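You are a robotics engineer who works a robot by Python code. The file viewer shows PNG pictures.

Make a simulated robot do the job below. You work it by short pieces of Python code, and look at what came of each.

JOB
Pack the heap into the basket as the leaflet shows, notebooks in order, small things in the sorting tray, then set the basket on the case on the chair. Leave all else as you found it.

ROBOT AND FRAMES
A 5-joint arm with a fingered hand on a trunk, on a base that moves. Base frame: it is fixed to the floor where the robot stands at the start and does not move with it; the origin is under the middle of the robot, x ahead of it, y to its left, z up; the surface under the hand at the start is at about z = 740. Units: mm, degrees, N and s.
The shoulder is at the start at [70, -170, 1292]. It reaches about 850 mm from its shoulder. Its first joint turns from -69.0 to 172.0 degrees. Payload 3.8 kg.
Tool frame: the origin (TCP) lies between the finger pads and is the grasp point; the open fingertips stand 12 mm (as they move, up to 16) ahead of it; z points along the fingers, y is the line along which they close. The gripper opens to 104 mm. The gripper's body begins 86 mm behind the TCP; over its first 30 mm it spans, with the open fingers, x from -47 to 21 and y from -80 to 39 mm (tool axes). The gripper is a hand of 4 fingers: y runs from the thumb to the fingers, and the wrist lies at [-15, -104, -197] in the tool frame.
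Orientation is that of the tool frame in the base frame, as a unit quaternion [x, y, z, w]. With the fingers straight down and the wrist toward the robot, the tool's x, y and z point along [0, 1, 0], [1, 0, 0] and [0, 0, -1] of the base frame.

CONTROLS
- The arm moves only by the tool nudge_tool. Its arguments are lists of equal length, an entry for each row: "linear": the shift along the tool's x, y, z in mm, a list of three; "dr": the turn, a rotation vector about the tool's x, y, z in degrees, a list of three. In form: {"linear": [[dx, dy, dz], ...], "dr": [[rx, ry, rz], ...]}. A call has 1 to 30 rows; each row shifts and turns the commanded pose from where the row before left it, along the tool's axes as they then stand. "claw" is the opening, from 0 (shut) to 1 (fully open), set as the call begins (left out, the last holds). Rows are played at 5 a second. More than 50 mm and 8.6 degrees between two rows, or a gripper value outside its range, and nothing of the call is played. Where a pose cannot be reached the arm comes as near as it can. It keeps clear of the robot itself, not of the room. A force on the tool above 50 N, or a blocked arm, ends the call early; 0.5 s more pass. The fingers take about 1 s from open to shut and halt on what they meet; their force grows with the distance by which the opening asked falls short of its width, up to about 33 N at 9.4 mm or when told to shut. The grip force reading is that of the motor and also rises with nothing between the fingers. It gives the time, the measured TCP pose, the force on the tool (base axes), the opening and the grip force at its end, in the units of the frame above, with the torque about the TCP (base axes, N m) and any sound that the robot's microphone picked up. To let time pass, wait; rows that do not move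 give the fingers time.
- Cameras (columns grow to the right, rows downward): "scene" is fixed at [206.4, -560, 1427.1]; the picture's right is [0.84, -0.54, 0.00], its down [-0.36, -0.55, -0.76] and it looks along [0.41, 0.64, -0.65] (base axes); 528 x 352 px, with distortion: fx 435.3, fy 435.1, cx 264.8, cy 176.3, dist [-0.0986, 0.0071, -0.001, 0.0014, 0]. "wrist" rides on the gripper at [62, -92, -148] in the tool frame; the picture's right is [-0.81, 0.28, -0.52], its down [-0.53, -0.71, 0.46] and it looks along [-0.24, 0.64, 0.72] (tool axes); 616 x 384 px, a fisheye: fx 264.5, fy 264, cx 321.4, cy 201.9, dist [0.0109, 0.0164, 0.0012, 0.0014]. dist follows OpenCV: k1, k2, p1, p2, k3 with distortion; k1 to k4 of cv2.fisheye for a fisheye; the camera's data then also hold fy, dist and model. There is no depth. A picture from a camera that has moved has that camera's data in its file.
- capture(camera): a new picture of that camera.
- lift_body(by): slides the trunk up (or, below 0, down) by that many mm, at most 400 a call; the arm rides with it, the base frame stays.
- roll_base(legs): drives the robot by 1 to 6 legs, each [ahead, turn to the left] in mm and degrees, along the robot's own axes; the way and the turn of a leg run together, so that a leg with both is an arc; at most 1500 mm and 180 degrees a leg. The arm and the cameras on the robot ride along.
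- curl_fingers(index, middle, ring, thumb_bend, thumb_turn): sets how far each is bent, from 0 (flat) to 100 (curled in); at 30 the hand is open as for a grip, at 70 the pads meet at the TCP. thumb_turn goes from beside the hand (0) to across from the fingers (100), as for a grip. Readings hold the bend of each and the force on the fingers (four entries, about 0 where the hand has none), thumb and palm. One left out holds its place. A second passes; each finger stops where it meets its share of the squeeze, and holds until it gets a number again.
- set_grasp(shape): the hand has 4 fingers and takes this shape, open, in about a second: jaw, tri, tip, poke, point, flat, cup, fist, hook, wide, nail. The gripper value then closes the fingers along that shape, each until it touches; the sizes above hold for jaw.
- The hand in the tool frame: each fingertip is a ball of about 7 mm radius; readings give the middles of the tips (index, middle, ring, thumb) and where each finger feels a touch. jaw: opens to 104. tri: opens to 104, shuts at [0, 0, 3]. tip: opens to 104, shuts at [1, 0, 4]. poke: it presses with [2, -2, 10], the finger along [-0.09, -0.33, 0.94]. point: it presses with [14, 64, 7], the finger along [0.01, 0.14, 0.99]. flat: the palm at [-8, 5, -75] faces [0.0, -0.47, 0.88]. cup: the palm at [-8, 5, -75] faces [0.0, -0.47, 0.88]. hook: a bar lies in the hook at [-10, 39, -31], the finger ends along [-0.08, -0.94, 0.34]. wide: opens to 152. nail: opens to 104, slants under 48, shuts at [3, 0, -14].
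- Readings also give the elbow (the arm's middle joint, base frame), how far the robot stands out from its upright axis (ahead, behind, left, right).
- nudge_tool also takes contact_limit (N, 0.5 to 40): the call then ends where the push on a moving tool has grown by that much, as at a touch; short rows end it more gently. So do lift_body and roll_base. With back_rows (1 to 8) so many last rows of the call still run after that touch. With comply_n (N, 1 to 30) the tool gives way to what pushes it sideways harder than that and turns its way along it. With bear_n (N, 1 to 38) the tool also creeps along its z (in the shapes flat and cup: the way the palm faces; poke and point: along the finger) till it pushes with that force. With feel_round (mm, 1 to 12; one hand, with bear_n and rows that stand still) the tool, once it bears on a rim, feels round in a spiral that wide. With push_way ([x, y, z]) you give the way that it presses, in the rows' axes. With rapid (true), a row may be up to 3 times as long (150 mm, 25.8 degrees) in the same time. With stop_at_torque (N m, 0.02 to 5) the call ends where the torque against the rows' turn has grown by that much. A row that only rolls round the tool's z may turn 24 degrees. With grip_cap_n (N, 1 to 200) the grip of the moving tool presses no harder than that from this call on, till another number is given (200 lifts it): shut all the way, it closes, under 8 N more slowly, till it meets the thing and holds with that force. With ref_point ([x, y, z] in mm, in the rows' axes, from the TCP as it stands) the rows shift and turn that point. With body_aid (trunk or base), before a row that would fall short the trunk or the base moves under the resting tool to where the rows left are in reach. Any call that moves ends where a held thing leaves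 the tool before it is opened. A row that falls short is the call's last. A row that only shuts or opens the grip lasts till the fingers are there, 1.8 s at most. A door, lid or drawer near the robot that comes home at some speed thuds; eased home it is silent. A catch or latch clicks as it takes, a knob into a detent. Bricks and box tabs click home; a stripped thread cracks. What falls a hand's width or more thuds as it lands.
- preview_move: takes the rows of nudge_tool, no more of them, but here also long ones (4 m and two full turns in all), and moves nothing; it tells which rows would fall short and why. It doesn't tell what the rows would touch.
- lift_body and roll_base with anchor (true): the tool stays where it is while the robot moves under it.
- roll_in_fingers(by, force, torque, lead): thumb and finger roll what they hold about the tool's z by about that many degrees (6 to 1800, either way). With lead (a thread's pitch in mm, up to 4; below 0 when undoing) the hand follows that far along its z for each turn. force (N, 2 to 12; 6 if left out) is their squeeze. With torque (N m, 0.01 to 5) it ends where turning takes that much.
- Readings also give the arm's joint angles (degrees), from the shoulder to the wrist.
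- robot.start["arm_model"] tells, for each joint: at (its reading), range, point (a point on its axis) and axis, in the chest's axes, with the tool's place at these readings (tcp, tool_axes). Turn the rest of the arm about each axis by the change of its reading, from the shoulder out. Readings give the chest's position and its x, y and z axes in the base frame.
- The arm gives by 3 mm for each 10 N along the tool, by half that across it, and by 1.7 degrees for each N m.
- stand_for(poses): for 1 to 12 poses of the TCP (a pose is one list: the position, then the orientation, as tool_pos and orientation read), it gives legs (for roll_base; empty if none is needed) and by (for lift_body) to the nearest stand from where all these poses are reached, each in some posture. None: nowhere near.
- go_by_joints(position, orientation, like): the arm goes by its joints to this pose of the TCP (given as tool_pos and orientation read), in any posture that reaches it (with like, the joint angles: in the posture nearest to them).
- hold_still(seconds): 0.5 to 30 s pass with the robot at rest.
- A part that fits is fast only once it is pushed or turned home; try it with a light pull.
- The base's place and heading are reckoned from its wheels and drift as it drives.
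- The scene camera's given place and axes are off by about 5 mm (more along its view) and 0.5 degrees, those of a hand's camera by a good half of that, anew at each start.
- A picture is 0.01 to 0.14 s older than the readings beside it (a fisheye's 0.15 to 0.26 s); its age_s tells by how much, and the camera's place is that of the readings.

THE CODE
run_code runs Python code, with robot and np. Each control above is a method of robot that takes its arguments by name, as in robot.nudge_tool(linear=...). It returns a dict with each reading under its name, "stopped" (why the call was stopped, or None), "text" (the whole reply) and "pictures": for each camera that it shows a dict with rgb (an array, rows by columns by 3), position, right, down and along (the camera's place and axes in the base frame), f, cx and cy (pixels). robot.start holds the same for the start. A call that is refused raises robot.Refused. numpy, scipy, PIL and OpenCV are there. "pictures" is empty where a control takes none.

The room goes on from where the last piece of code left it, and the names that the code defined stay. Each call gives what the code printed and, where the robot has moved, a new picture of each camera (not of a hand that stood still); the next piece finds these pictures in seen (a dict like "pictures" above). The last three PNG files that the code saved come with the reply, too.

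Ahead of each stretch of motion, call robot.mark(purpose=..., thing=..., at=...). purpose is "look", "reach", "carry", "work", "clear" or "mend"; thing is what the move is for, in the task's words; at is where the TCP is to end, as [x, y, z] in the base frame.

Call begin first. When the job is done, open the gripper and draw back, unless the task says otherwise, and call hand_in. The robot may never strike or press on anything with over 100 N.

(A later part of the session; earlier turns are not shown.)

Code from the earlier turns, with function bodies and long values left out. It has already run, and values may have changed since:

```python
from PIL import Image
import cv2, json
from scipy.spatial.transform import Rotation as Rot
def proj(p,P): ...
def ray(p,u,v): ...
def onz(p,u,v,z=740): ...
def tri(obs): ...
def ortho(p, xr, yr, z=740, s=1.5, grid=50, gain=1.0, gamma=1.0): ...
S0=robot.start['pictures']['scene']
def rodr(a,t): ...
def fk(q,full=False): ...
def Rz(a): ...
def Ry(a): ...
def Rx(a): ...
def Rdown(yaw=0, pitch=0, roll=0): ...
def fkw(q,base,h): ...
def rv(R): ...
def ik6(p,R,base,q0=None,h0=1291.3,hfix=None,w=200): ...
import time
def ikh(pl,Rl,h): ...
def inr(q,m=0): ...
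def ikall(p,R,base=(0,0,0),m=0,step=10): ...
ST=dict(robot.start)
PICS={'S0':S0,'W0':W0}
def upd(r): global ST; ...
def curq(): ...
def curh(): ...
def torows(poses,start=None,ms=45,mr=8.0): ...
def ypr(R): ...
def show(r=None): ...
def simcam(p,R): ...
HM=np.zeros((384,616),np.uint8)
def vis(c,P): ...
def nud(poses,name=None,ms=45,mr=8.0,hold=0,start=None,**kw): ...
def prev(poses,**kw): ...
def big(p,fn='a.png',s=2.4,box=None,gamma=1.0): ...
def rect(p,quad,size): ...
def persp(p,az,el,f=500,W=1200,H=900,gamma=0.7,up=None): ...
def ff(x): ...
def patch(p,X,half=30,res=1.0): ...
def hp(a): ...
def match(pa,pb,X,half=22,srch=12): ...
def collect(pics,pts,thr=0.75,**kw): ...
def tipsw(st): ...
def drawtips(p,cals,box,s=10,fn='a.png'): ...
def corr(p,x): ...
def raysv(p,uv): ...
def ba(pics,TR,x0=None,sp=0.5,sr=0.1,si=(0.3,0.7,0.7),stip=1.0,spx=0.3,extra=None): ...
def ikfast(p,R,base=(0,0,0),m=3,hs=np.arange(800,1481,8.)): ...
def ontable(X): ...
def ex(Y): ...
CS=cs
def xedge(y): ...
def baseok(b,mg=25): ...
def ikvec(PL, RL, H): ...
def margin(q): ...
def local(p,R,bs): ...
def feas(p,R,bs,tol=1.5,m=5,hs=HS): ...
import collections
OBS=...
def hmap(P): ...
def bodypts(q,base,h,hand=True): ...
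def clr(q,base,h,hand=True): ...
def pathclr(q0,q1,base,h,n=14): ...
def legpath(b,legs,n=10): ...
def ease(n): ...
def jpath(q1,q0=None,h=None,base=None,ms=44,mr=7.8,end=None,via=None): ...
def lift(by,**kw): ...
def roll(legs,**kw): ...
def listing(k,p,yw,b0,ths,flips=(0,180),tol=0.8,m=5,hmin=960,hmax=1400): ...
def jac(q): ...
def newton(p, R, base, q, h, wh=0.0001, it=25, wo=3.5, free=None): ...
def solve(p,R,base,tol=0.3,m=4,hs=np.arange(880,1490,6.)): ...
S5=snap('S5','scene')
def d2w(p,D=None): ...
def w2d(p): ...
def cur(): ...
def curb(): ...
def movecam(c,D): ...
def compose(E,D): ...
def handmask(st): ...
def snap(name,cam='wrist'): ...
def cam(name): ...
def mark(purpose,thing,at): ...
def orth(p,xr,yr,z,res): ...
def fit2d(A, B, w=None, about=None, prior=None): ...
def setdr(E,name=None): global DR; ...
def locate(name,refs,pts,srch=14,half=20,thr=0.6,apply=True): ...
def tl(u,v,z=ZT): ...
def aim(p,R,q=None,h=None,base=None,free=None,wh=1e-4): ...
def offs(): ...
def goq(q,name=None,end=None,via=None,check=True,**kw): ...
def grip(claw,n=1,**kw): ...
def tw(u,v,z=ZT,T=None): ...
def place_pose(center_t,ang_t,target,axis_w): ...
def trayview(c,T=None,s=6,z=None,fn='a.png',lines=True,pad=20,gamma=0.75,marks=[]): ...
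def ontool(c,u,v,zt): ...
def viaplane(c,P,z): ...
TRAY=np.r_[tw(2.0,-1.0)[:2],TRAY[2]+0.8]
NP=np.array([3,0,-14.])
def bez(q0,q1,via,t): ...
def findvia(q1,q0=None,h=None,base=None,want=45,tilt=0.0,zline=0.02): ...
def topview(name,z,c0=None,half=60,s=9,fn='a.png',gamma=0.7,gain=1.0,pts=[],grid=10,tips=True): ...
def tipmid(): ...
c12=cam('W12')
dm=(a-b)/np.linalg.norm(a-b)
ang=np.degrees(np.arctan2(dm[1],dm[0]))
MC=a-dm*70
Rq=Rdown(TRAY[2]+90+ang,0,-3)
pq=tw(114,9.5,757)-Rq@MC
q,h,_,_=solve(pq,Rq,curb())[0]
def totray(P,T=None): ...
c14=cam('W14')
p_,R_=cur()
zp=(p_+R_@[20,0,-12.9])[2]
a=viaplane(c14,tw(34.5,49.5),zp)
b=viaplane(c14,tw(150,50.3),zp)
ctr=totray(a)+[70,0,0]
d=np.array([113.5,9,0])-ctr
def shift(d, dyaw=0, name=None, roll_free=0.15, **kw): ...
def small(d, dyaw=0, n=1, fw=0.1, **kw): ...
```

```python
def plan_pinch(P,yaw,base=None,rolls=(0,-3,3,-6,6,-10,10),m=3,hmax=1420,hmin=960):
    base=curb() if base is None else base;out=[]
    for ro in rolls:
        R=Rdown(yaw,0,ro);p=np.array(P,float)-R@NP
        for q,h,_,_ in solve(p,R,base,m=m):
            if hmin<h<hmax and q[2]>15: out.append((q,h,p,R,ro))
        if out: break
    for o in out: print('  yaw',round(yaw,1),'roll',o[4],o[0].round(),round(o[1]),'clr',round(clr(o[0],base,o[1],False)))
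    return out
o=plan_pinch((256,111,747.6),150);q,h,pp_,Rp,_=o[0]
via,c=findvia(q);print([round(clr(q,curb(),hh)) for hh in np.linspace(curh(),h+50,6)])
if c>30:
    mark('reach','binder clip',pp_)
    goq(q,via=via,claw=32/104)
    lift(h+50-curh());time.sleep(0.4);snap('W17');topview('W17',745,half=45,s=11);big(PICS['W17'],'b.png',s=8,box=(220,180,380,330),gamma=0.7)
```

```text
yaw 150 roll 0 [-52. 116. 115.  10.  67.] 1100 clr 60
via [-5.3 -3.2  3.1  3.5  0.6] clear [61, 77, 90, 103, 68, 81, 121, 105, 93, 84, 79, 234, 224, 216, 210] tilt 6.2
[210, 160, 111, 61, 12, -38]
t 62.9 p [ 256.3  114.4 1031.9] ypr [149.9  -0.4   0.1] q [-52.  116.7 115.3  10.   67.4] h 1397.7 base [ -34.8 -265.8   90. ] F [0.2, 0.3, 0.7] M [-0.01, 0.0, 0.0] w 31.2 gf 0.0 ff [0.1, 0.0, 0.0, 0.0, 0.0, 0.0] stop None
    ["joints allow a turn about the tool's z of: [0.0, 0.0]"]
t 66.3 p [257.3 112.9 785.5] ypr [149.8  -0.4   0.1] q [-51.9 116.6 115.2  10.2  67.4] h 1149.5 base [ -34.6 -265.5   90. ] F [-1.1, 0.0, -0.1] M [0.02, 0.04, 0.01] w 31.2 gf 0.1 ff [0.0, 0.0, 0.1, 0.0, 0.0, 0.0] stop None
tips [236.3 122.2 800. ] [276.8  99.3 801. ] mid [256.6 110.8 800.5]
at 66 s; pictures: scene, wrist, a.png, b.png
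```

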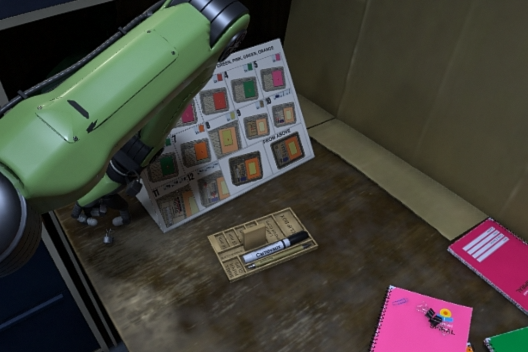

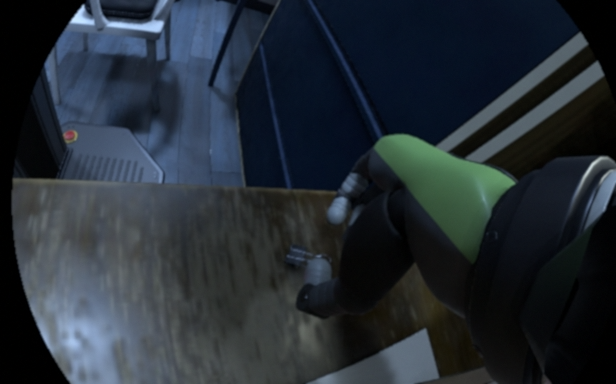

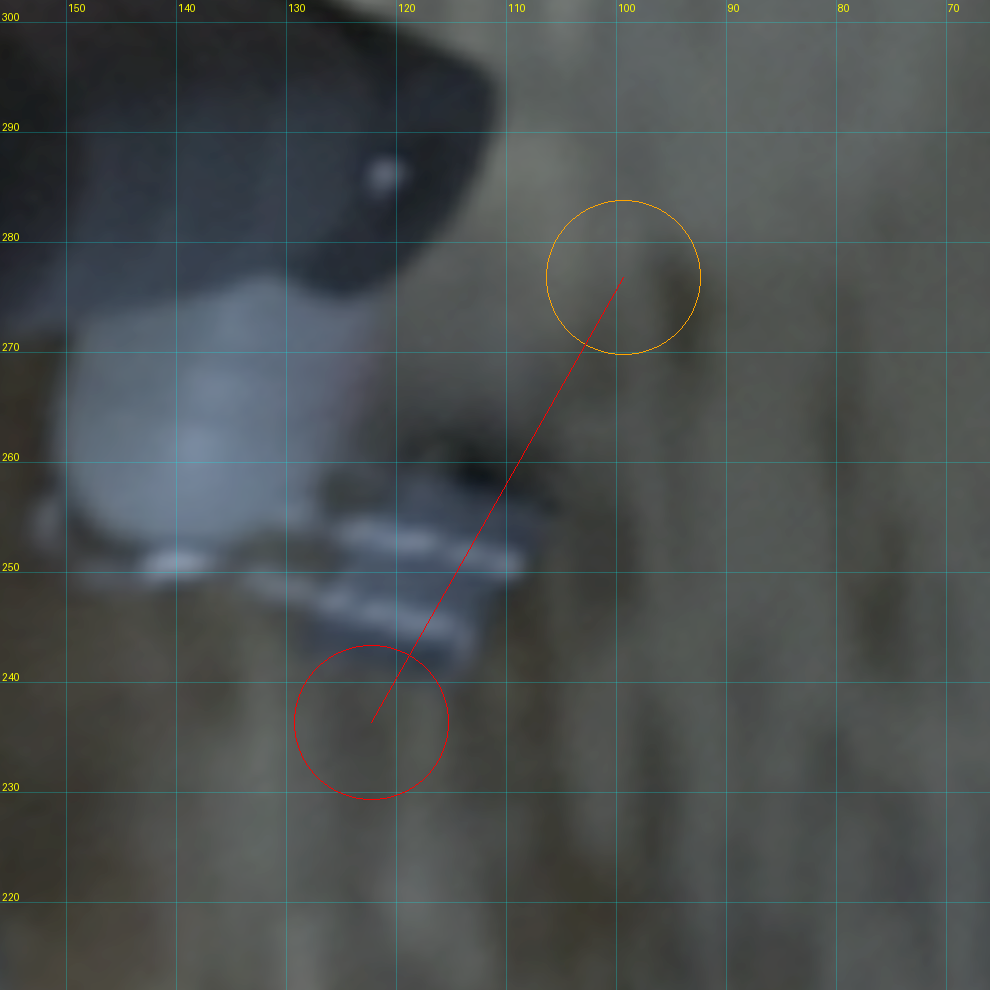

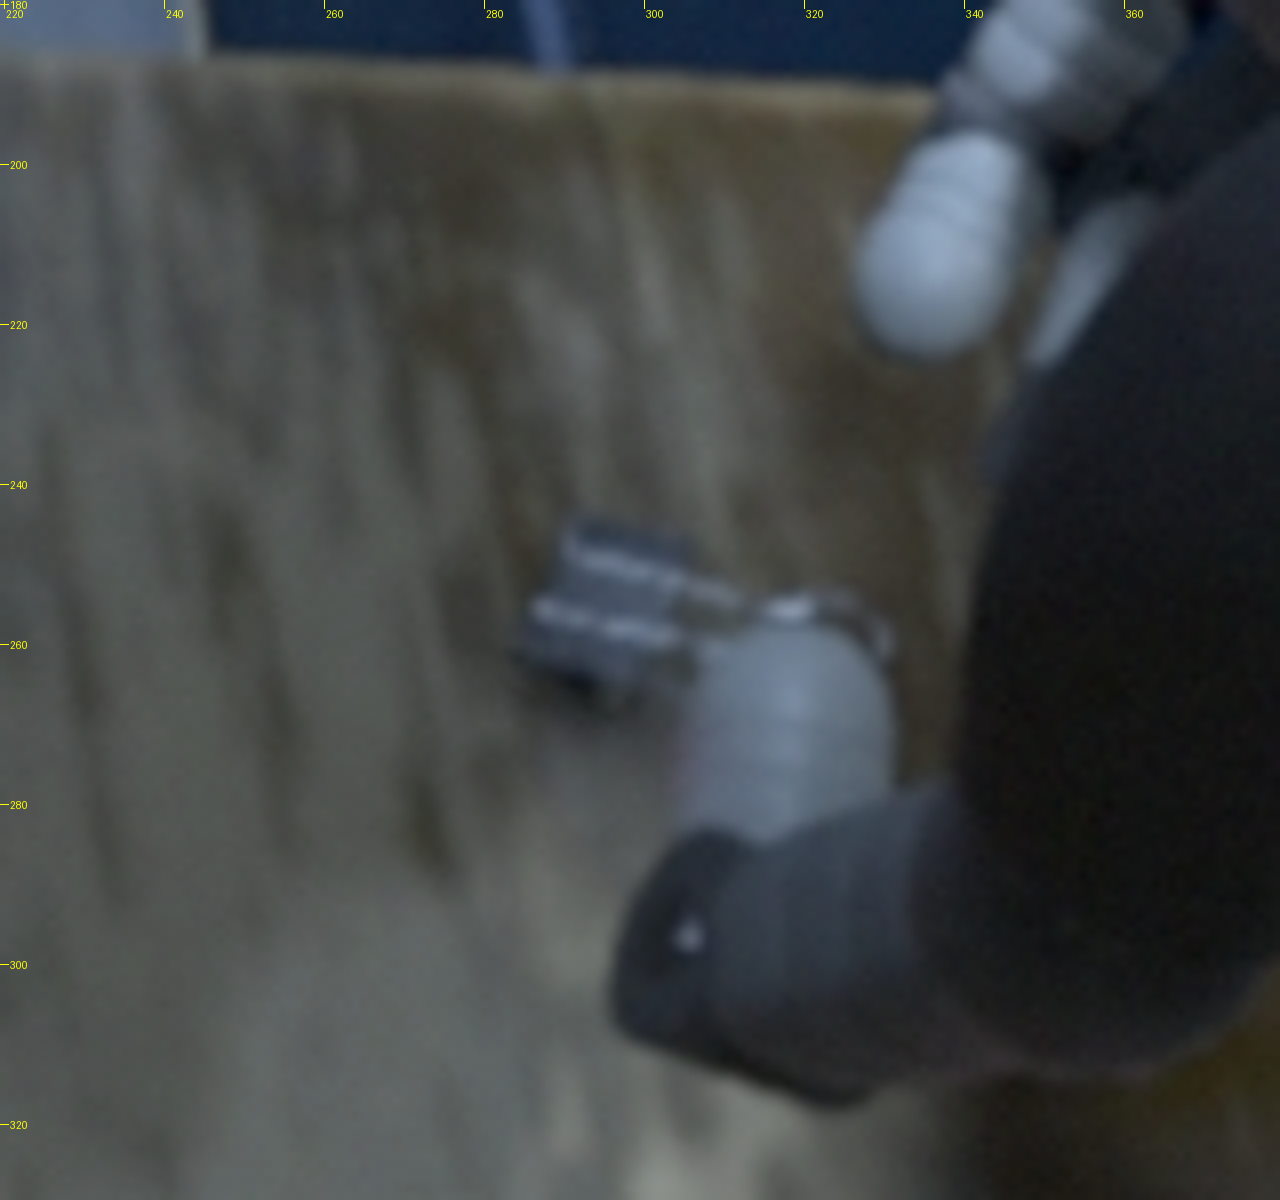

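```python
c16=cam('W16');c11=cam('W11')
print('leaflet corners',onz(c16,187,75,740.6),onz(c11,97,123,740.6),onz(c11,36,80,740.6))
print(tri([(c16,506,62),(S5,279,38)]), tri([(CS['W4'],361,93),(S0,108,94.5)]))
P=bodypts(curq(),curb(),curh()-53);cl=P[:,2]-hmap(P)
for i in np.argsort(cl)[:8]: print(i,P[i],round(cl[i]))
p_,R_,pts_,_=fk(curq(),True);print((pts_@Rz(curb()[2]).T+[*curb()[:2],curh()-53]))
big(cam('W17'),'a.png',s=2.4,gamma=0.6)
```

```text
leaflet corners [361.6  78.  740.6] [361.2  76.1 740.6] [352.5 166.  740.6]
(array([ 764. ,  253.6, 1007.7]), [array([3.5, 3.8]), array([-3.8,  0.4])]) (array([ 342.6,  185.2, 1022.6]), [array([ 0.4, -0.4]), array([-0.3,  0.8])])
0 [339.3 120.9 727. ] -91
1 [216.4 192.  726.3] -14
6 [180.9 130.5 726.3] -14
5 [303.8  59.4 727. ] -13
3 [349.3 115.2 832.1] 24
2 [216.1 192.2 791.3] 51
7 [180.6 130.7 791.3] 51
67 [350.8  97.7 837. ] 57
[[  65.4 -195.4 1096.6]
 [ 134.5 -195.4 1096.6]
 [ 438.   -57.3 1167.2]
 [ 354.1   75.6  929.5]
 [ 325.6   92.   885.4]]
at 66 s; pictures: a.png
```

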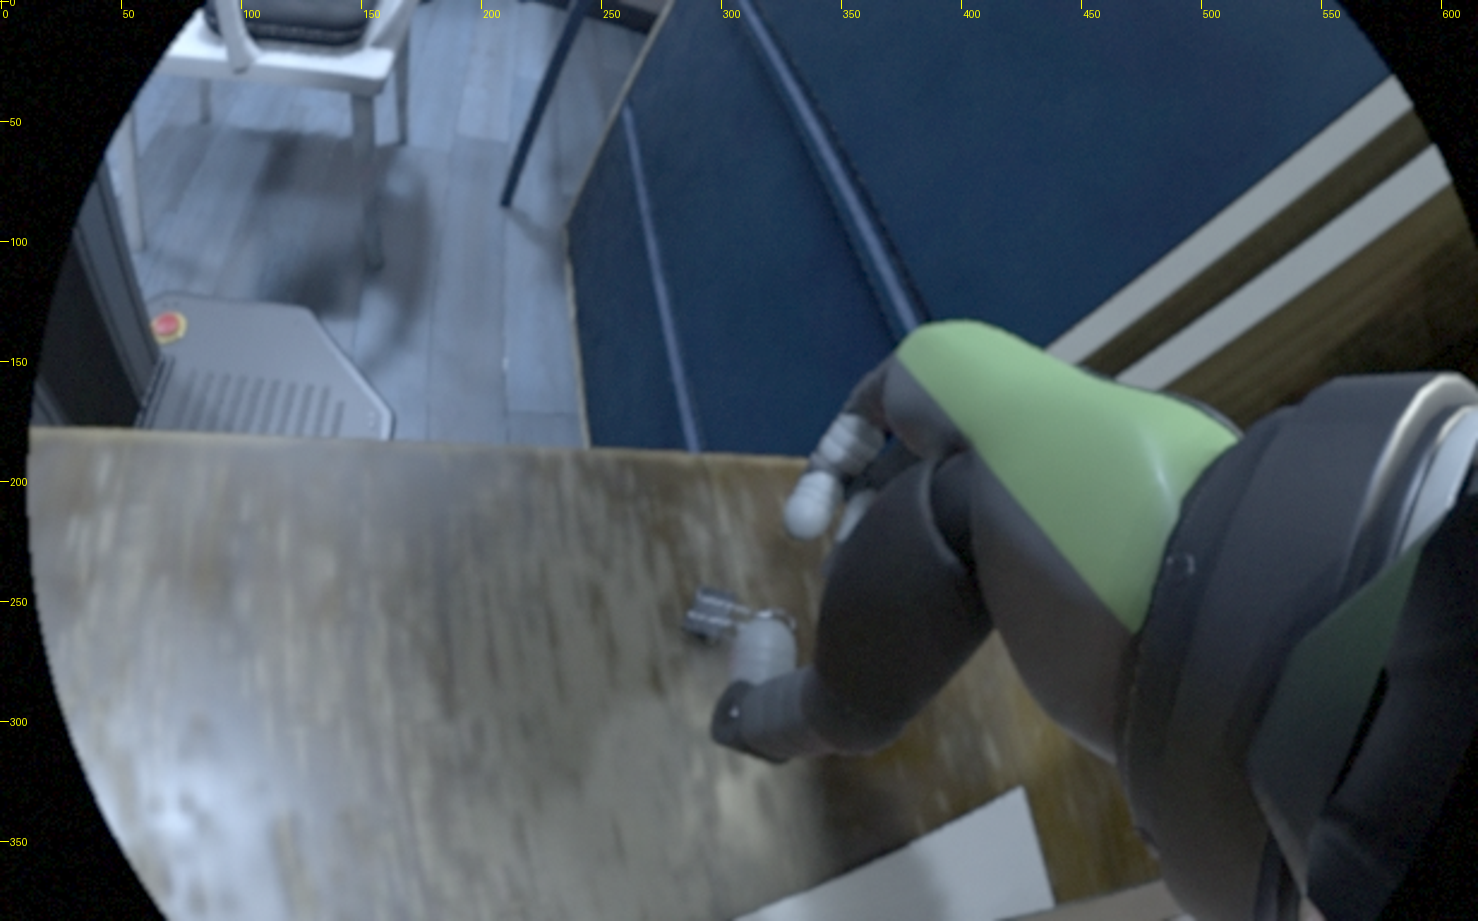

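```python
def hmap(P):
    x,y=P[:,0],P[:,1];z=np.where((x>xedge(y)+8)&(y>-1070),740.,0.)
    for x0,x1,y0,y1,zz in OBS.values(): z=np.where((x>x0)&(x<x1)&(y>y0)&(y<y1),np.maximum(z,zz),z)
    yl=y-(76+(x-360)*0.07);z=np.where((x>340)&(x<790)&(yl>0),np.maximum(z,740+np.minimum(yl*2.6,285)),z)
    z=np.where((y>385)|(x>960-0.03*y),1700,z)
    return z
HP=np.array([(10,-45,-7),(-8,-45,-7),(10,45,-7),(-8,45,-7),(-40,45,-30),(20,60,-50),(-47,60,-60),(-40,-65,-70),(20,-65,-70),(-40,-80,-110)]+[(62+a,-92+b,-148+c) for a,b,c in ((30,0,0),(0,-30,0),(0,0,25),(20,20,15))])
def hover_to(P,yaw,roll=0,name=None,pitch=0,**kw):
    R=Rdown(yaw,pitch,roll);p=np.array(P,float)-R@NP
    q,h,RR=aim(p-offs(),R,free=((0,1,0),0.5),wh=0.01);p=np.array(P,float)-RR@NP
    print('tips will hover',round(curh()-h,1),'above')
    assert curh()-h>18 and margin(q)>0
    return goq(q,name,end=(p+[0,0,curh()-h],RR),**kw)
R=Rdown(153,0,-6);q,h,RR=aim(np.array([251.5,115.7,747.6])-R@NP,R);print(curh()-h,(fk(q,True)[2]@Rz(curb()[2]).T+[*curb()[:2],h])[2:])
```

```text
aim q [-50.6 115.2 118.2   5.2  60.9] h 1095.8 err 0.0 0.0 margin 15.4
53.6953654624283 [[ 441.6  -64.6 1164.9]
 [ 344.    67.2  931.8]
 [ 316.6   86.3  888.1]]
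at 66 s; pictures: none, as the robot has not moved
```

```python
hover_to((251.5,115.7,747.6),153,-6,claw=29/104)
lift(756-tipmid()[2])
snap('W18');topview('W18',746,half=35,s=12,fn='b.png')
r=lift(-14,contact_limit=3);print(tipmid())
r=grip(0,n=4,grip_cap_n=6,bear_n=3);print(tipmid(),ST['fingertips'])
snap('W19');big(PICS['W19'],'a.png',s=10,box=(270,190,380,290),gamma=0.6)
```

```text
aim q [-50.4 115.5 118.2   5.3  61.2] h 1093.5 err 0.01 0.0 margin 15.6
tips will hover 56.0 above
t 67.0 p [253.7 120.7 789.5] ypr [153.3   0.1  -6. ] q [-50.4 115.4 118.    5.6  61. ] h 1149.4 base [ -34.5 -265.5   90. ] F [-0.2, -0.1, -0.3] M [0.0, -0.02, 0.0] w 29.1 gf 0.1 ff [0.1, 0.0, 0.0, 0.0, 0.1, 0.0] stop None
    ["joints allow a turn about the tool's z of: [0.0, 0.0]"]
t 68.2 p [252.5 120.3 740.6] ypr [153.3   0.3  -6. ] q [-50.4 115.4 118.    5.7  61. ] h 1101.0 base [ -33.9 -266.9   90. ] F [0.5, -0.4, -0.1] M [0.03, -0.03, -0.03] w 28.8 gf 0.0 ff [0.0, 0.0, 0.0, 0.0, 0.0, 0.0] stop None
tips [231.3 126.7 754.5] [270.4 107.3 755.4] mid [250.9 117.  754.9]
t 69.5 p [253.  121.7 734.1] ypr [153.3   0.2  -5.9] q [-50.2 115.6 118.    5.9  61.3] h 1092.5 base [ -35.3 -265.3   90. ] F [-0.1, -0.1, 1.0] M [0.0, 0.06, -0.01] w 29.3 gf 0.1 ff [1.3, 0.1, 0.0, 0.0, 0.0, 0.0] stop the force on the tool changed by as much as was asked; the commanded pose is now the measured one
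    ['touch: [[6.0, 17.0, -7.1], -, -, -]', 'stopped: the force on the tool changed by as much as was asked; the commanded pose is now the measured one']
[251.7 118.3 748.3]
t 71.8 p [253.3 120.  733.7] ypr [153.3   0.2  -5.9] q [-50.4 115.4 118.    5.7  61.1] h 1094.0 base [ -35.4 -265.3   90. ] F [1.2, 0.5, 4.3] M [0.0, -0.02, 0.0] w 14.1 gf 6.0 ff [7.4, 0.0, 0.0, 0.0, 6.6, 0.0] stop None
    ['mean force: [0.24, 0.09, 4.16]', 'touch: [[3.0, 9.2, -11.1], -, -, [2.9, -10.2, -13.5]]', "joints allow a turn about the tool's z of: [20.0, 0.0]"]
[252.  115.8 748. ] [[3.0, 14.2, -14.4], [-7.4, -3.1, -57.8], [-25.5, -4.4, -66.4], [2.7, -15.6, -14.9]]
at 72 s; pictures: scene, wrist, b.png, a.png
```

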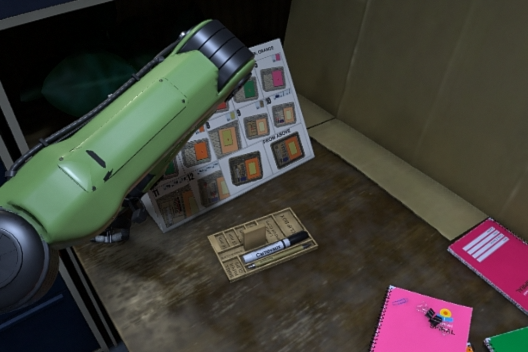

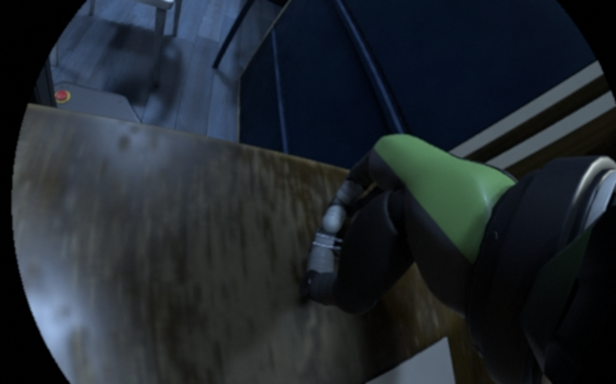

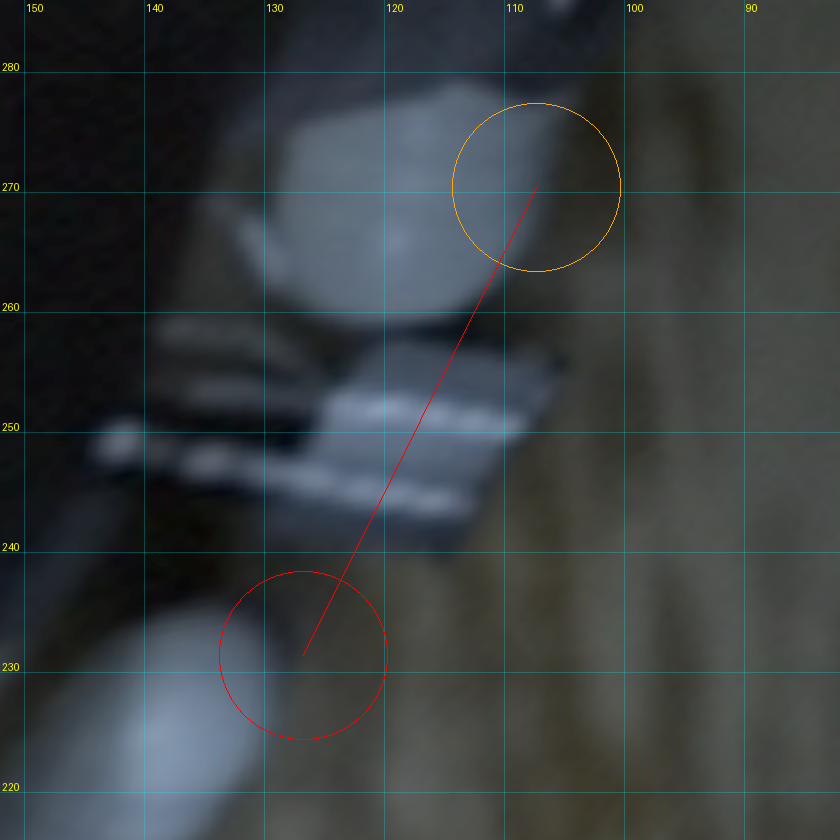

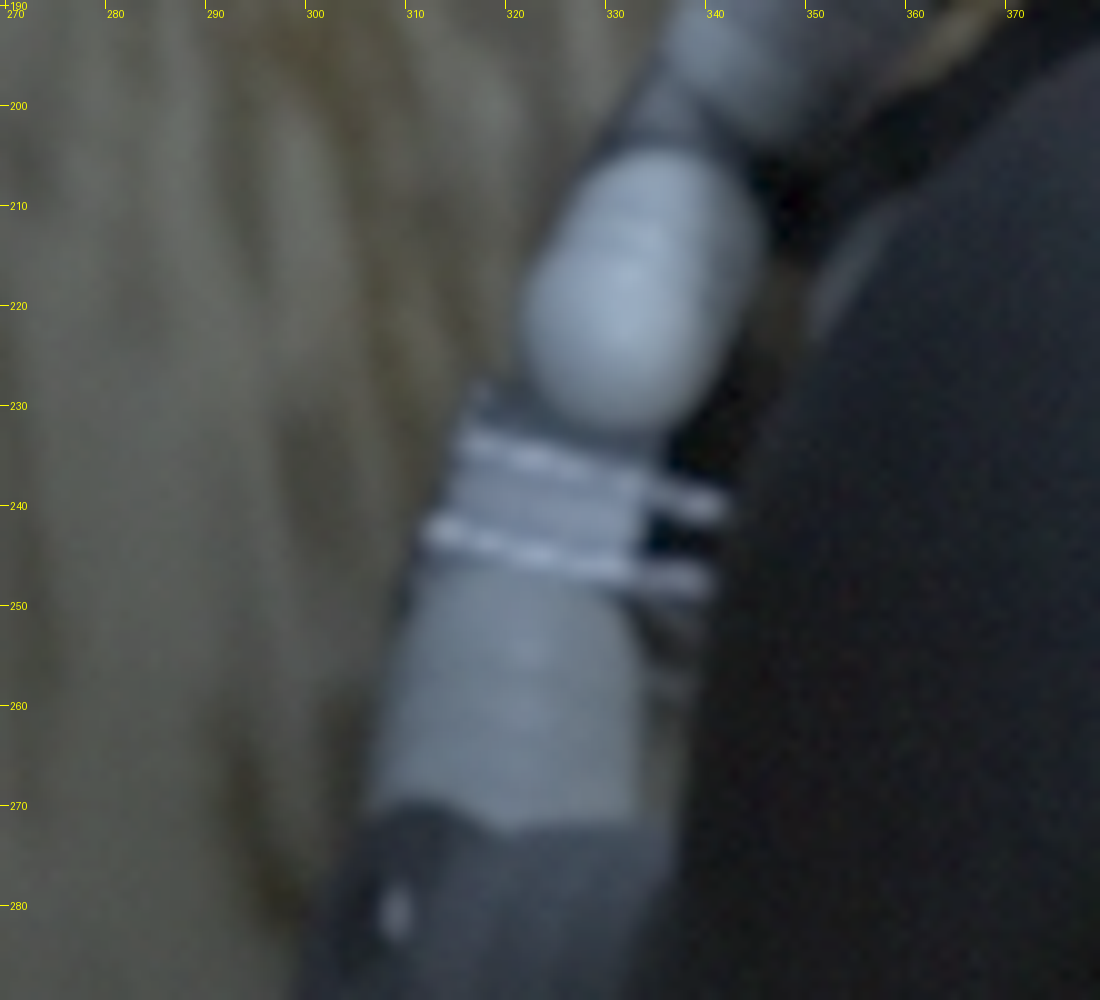

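```python
o=plan_pinch(tw(71,104,754),TRAY[2],rolls=(-6,-3,0));q,h,pq,Rq,_=o[0]
via,c=findvia(q,h=h+60)
if c>25:
    mark('carry','binder clip',pq)
    lift(h+60-curh())
    if ST['gripper_width']>10:
        goq(q,'W20',via=via,hold=1);trayview(cam('W20'));big(PICS['W20'],'b.png',s=8,box=(220,170,380,330),gamma=0.7)
```

```text
yaw -6.2 roll -6 [-14.  36.  75. -72. 100.] 1357 clr 75
via [-10.3  -9.1  11.2   3.1   0.2] clear [323, 304, 289, 273, 80, 73, 77, 90, 112, 142, 128, 107, 86, 67, 29] tilt 7.1
t 75.8 p [ 253.3  121.  1055.5] ypr [153.3   0.1  -5.9] q [-50.5 115.3 117.9   5.7  60.9] h 1415.8 base [ -35.2 -266.4   90. ] F [0.1, -0.2, 0.9] M [0.0, 0.02, 0.02] w 11.7 gf 5.1 ff [9.6, 0.0, 0.0, 0.0, 5.4, 0.0] stop None
    ['touch: [[2.1, 9.8, -7.8], -, -, [4.1, -9.7, -9.6]]']
t 80.8 p [498.9 -14.3 798.9] ypr [-6.3 -0.2 -5.8] q [-14.   35.9  74.2 -71.3  99.9] h 1417.7 base [ -34.3 -266.    90. ] F [0.7, 0.1, 0.3] M [0.04, 0.01, 0.01] w 11.7 gf 5.0 ff [9.8, 0.0, 0.0, 0.0, 5.3, 0.1] stop None
    ['touch: [[2.2, 9.4, -7.1], -, -, [4.2, -10.0, -8.3]]', "joints allow a turn about the tool's z of: [20.0, -10.0]"]
at 81 s; pictures: scene, wrist, a.png, b.png
```

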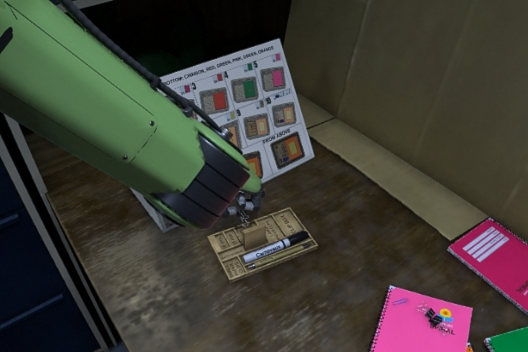

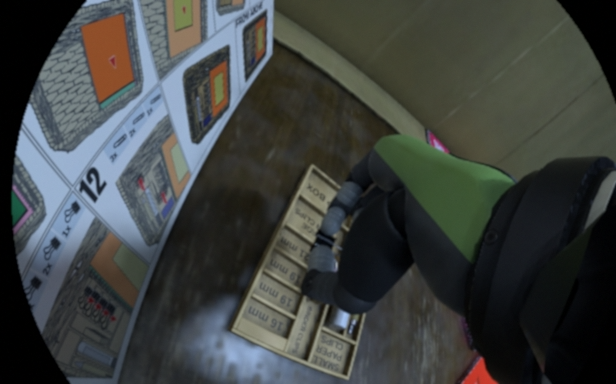

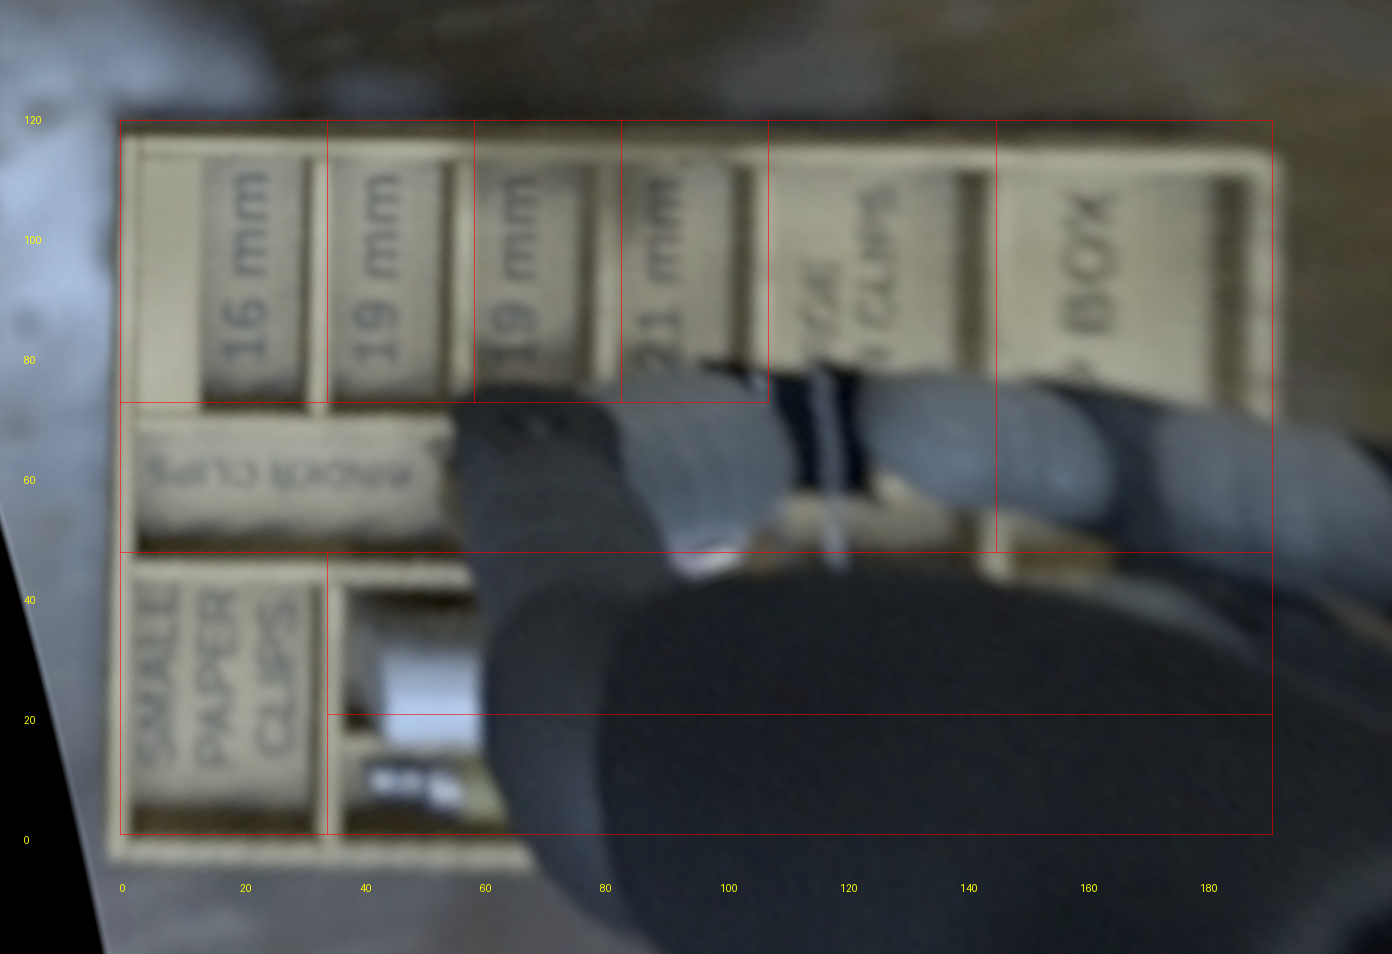

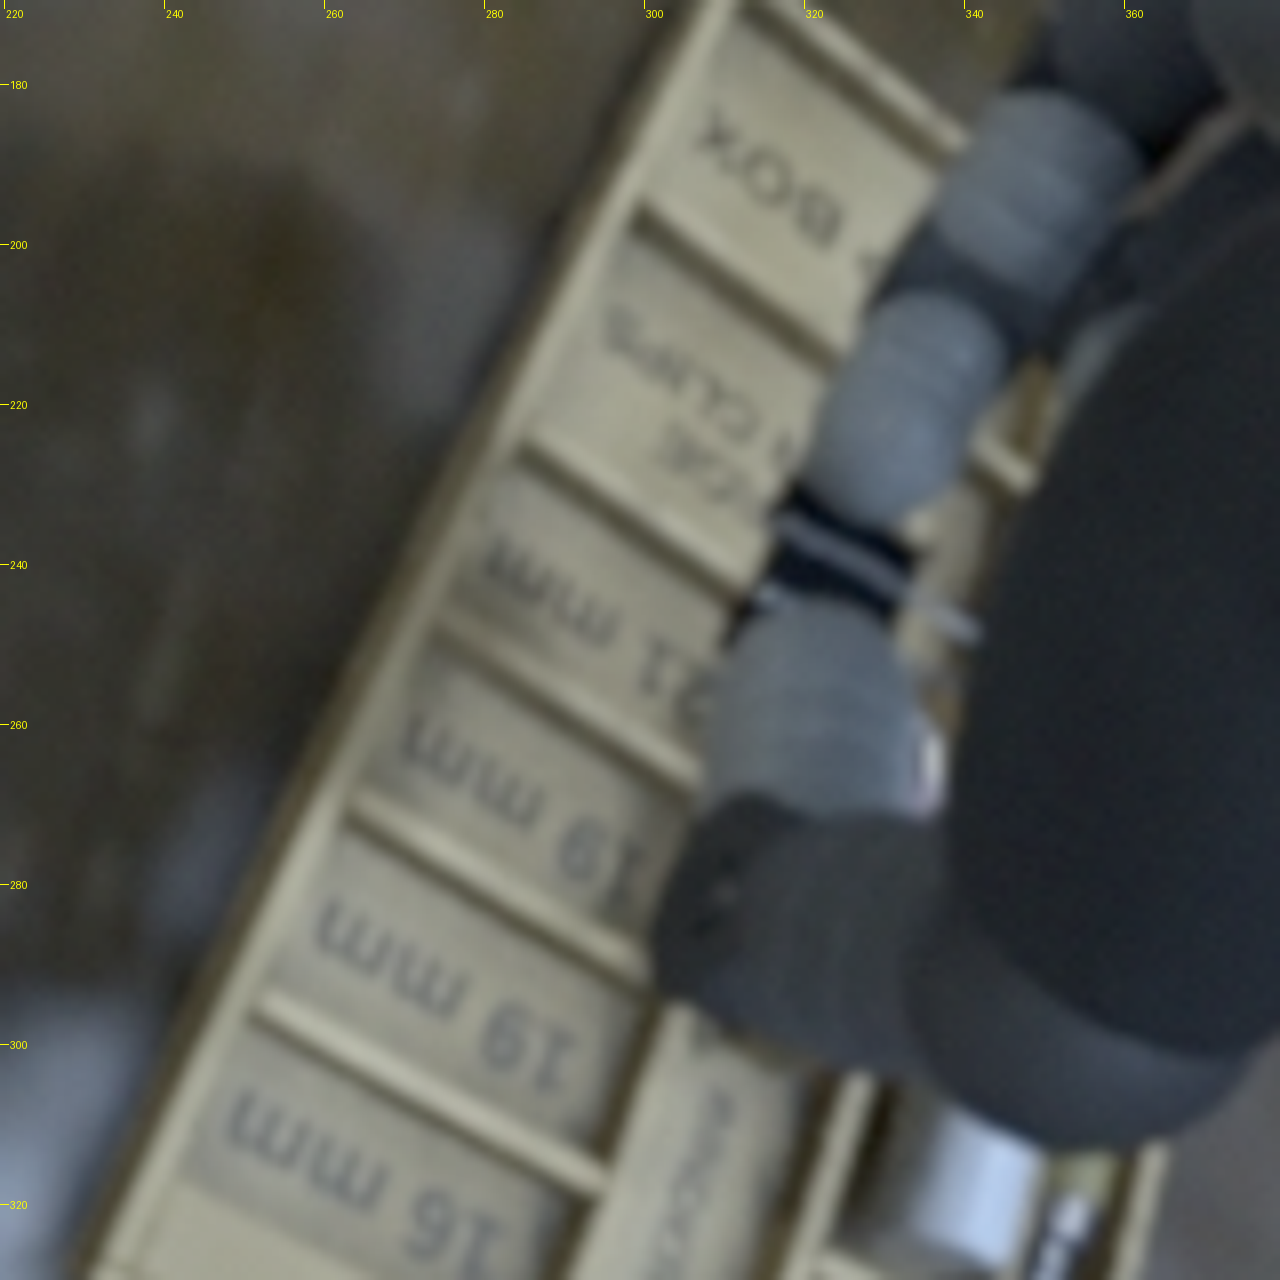

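```python
Image.fromarray(np.clip(rect(cam('W20'),[(15,262),(158,75),(200,150),(100,378)],(1500,700))*1.5,0,255).astype(np.uint8)).save('c.png')
def patch(p,X,half=30,res=1.0,B=None):
    g=np.arange(-half,half+.01,res);B=np.eye(3)[:2] if B is None else B
    P=X+g[:,None,None]*B[0]+g[None,:,None]*B[1]
    uv=proj(p,P).astype(np.float32)
    ok=(uv[...,0]>1)&(uv[...,0]<p['rgb'].shape[1]-2)&(uv[...,1]>1)&(uv[...,1]<p['rgb'].shape[0]-2)
    if not ok.all(): return None
    if p['model']=='fisheye' and p.get('mask',HM)[uv[...,1].astype(int),uv[...,0].astype(int)].any(): return None
    return cv2.remap(p['rgb'],uv[...,0],uv[...,1],cv2.INTER_CUBIC).astype(np.float32)
def match(pa,pb,X,half=22,srch=12,B=None):
    A=patch(pa,X,half+srch,B=B);Bp=patch(pb,X,half+srch,B=B)
    if A is None or Bp is None: return None
    a=hp(A)[srch:-srch,srch:-srch];m=cv2.matchTemplate(hp(Bp),a,cv2.TM_CCOEFF_NORMED);_,s,_,(j,i)=cv2.minMaxLoc(m)
    if i in(0,2*srch) or j in(0,2*srch): return None
    ci=m[i-1,j]-2*s+m[i+1,j];cj=m[i,j-1]-2*s+m[i,j+1];cij=(m[i+1,j+1]+m[i-1,j-1]-m[i+1,j-1]-m[i-1,j+1])/4
    Hs=np.array([[ci,cij],[cij,cj]]);ev=np.linalg.eigvalsh(-Hs)
    if ev[0]<0.004: return None
    d=-np.linalg.solve(Hs,[(m[i+1,j]-m[i-1,j])/2,(m[i,j+1]-m[i,j-1])/2]);B=np.eye(3)[:2] if B is None else B
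    return s,X+(i-srch+d[0])*B[0]+(j-srch+d[1])*B[1]
def collect(pics,pts,thr=0.75,half=16,srch=8,B=None,dmax=520):
    tr=[];n=np.array([0,0,1.]) if B is None else np.cross(B[0],B[1])
    for X in pts:
        X=np.array(X,float);sc={}
        for k,c in pics.items():
            d=c['position']-X;L=np.linalg.norm(d)
            if L<dmax and abs(d@n)/L>0.35 and patch(c,X,half+srch,B=B) is not None: sc[k]=L/(abs(d@n)/L)
        if len(sc)<2: continue
        ks=sorted(sc,key=sc.get);k0=ks[len(ks)//3];o=[(k0,*proj(pics[k0],X))]
        for k in ks:
            if k==k0: continue
            m=match(pics[k0],pics[k],X,half=half,srch=srch,B=B)
            if m and m[0]>thr: o.append((k,*proj(pics[k],m[1])))
        if len(o)>2: tr.append((X,o))
    return tr
names=['W5','W6','W8','W9','W10','W11','W12','W13','W14','W15','W16','W17','W18','W20']
pics={k:cam(k) for k in names}
A0=np.array([361.4,77,740.6]);eL=np.array([776,106,740.6])-A0;eL/=np.linalg.norm(eL);uL=np.array([-eL[1],eL[0],0])*np.sin(np.radians(20))+np.array([0,0,np.cos(np.radians(20))])
t=time.time()
TL=collect(pics,[A0+eL*a+uL*b for a in range(26,400,22) for b in range(26,200,22)],thr=0.8,B=np.array([eL,uL]))
def freetab(x,y):
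    u,v,_=totray((x,y,0))
    return not(-35<u<230 and -35<v<155) and not(330<x<390 and -210<y<-10) and not(y>45+(x-360)*.07 and x>320) and not(630<x<810 and -55<y<85) and not(220<x<300 and 80<y<195)
TT=collect(pics,[(x,y,740.8) for x in range(230,820,20) for y in range(-260,200,20) if freetab(x,y)],thr=0.72)
print(len(TL),len(TT),time.time()-t,collections.Counter(k for X,o in TL+TT for k,u,v in o))
```

```text
86 122 8.517560720443726 Counter({'W16': 162, 'W14': 148, 'W10': 147, 'W8': 146, 'W9': 132, 'W13': 101, 'W15': 84, 'W11': 73, 'W12': 35, 'W20': 30, 'W17': 27, 'W18': 20, 'W5': 16, 'W6': 5})
at 81 s; pictures: c.png
```

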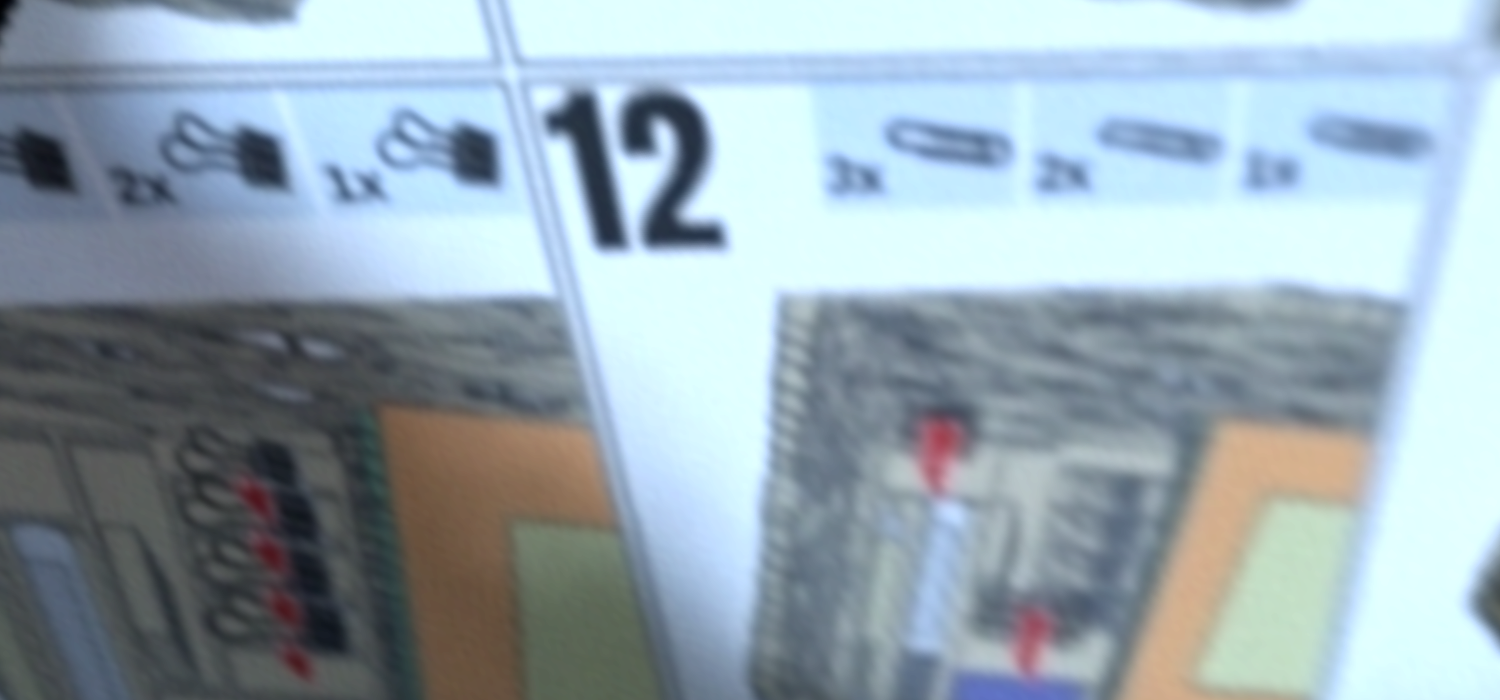

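```python
raw={k:movecam(PICS[k],PICS[k]['DR']) for k in names}
TIPOBS=[([6.5,58.6,3.4],(329.3,189.7)),([-10.9,59.5,4.4],(345.3,200.7)),([-0.2,-58.2,1.8],(288,328))]
TRc=TL+TT;tb=np.arange(len(TRc))>=len(TL)
def ex(Y):
    r=(Y[tb,2]-740.8)/2.;return r/(1+r*r)**.25
t=time.time()
for si,stip in [((0.01,0.01,0.01),3),((0.5,1.5,1.5),3)]:
    x,cost,cs,Xs,m,rt=ba(raw,TRc,si=si,sp=0.8,sr=0.1,stip=stip,extra=ex)
    print('cost',round(cost),np.round(x[:9],2).tolist(),'med',np.round(np.median(m),2),rt,np.percentile(Xs[tb,2],[10,50,90]),time.time()-t)
    print(np.round(x[9:].reshape(-1,6).std(0),2).tolist())
    if si[0]<0.1: xA,csA=x,cs
```

```text
cost 272 [1.32, 2.05, -4.89, 0.22, 0.02, -0.11, 0.0, 0.0, -0.0] med 0.19 [-0.   1.2 -0.5  0.8  2.4 -3. ] [739.8 740.8 741.6] 12.26649022102356
[0.66, 0.71, 0.82, 0.14, 0.06, 0.13]
cost 271 [1.47, 2.03, -5.19, 0.31, 0.07, -0.09, 0.13, 0.35, -0.42] med 0.19 [-0.   1.2 -0.6  0.8  2.4 -3. ] [739.7 740.9 741.6] 24.504021406173706
[0.65, 0.7, 0.81, 0.14, 0.06, 0.13]
at 81 s; pictures: none, as the robot has not moved
```

```python
CAL=xA[:9].copy();CAL[6:]=0;REF={k:dict(csA[k],mask=PICS[k]['mask']) for k in csA}
pp={k:REF[k] for k in ('W10','W16','W20','W11','W14','W9')}
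for uv in [(34,72),(34,117),(2,117),(2,1),(37,46),(2,47),(59,117),(108,117),(146,117)]:
    T2=collect(pp,[tw(*uv,750.5)],thr=0.6,half=8,srch=5)
    if T2: X,e=tri([(pp[k],u,v) for k,u,v in T2[0][1]]);print(uv,totray(X),len(e),np.abs(e).max())
ZT=750.5
trayview(REF['W20'],fn='a.png',s=6);trayview(REF['W16'],fn='b.png',s=6)
c0=corr(simcam(np.zeros(3),np.eye(3)),CAL)
def intool(u,v,zt): d=ray(c0,u,v);return c0['position']+d*(zt-c0['position'][2])/d[2]
for z in (-8,-10,-12): print(z,intool(319,230.5,z),intool(310,249,z),intool(317.5,234.7,z),intool(333,242.5,z),intool(315,244.5,z))
```

```text
(34, 72) [ 33.6  72.6 749.8] 4 0.2
(34, 117) [ 34.3 115.2 752.1] 5 0.3
(2, 117) [  2.8 115.9 751.8] 6 2.2
(2, 1) [  2.4   0.5 751.6] 5 0.6
(2, 47) [  2.6  46.1 752.2] 5 0.6
(59, 117) [ 59.2 115.4 752.2] 4 0.1
(108, 117) [107.6 115.5 752.2] 4 0.3
-8 [ 7.3  8.9 -8. ] [ 8.9 -8.1 -8. ] [ 7.3  5.1 -8. ] [-5.9  6.4 -8. ] [ 6.6 -3.  -8. ]
-10 [  8.1   7.4 -10. ] [  9.6  -9.3 -10. ] [  8.1   3.7 -10. ] [ -4.9   5.  -10. ] [  7.4  -4.3 -10. ]
-12 [  8.9   6.  -12. ] [ 10.3 -10.6 -12. ] [  8.8   2.3 -12. ] [ -4.    3.5 -12. ] [  8.1  -5.5 -12. ]
at 81 s; pictures: a.png, b.png
```

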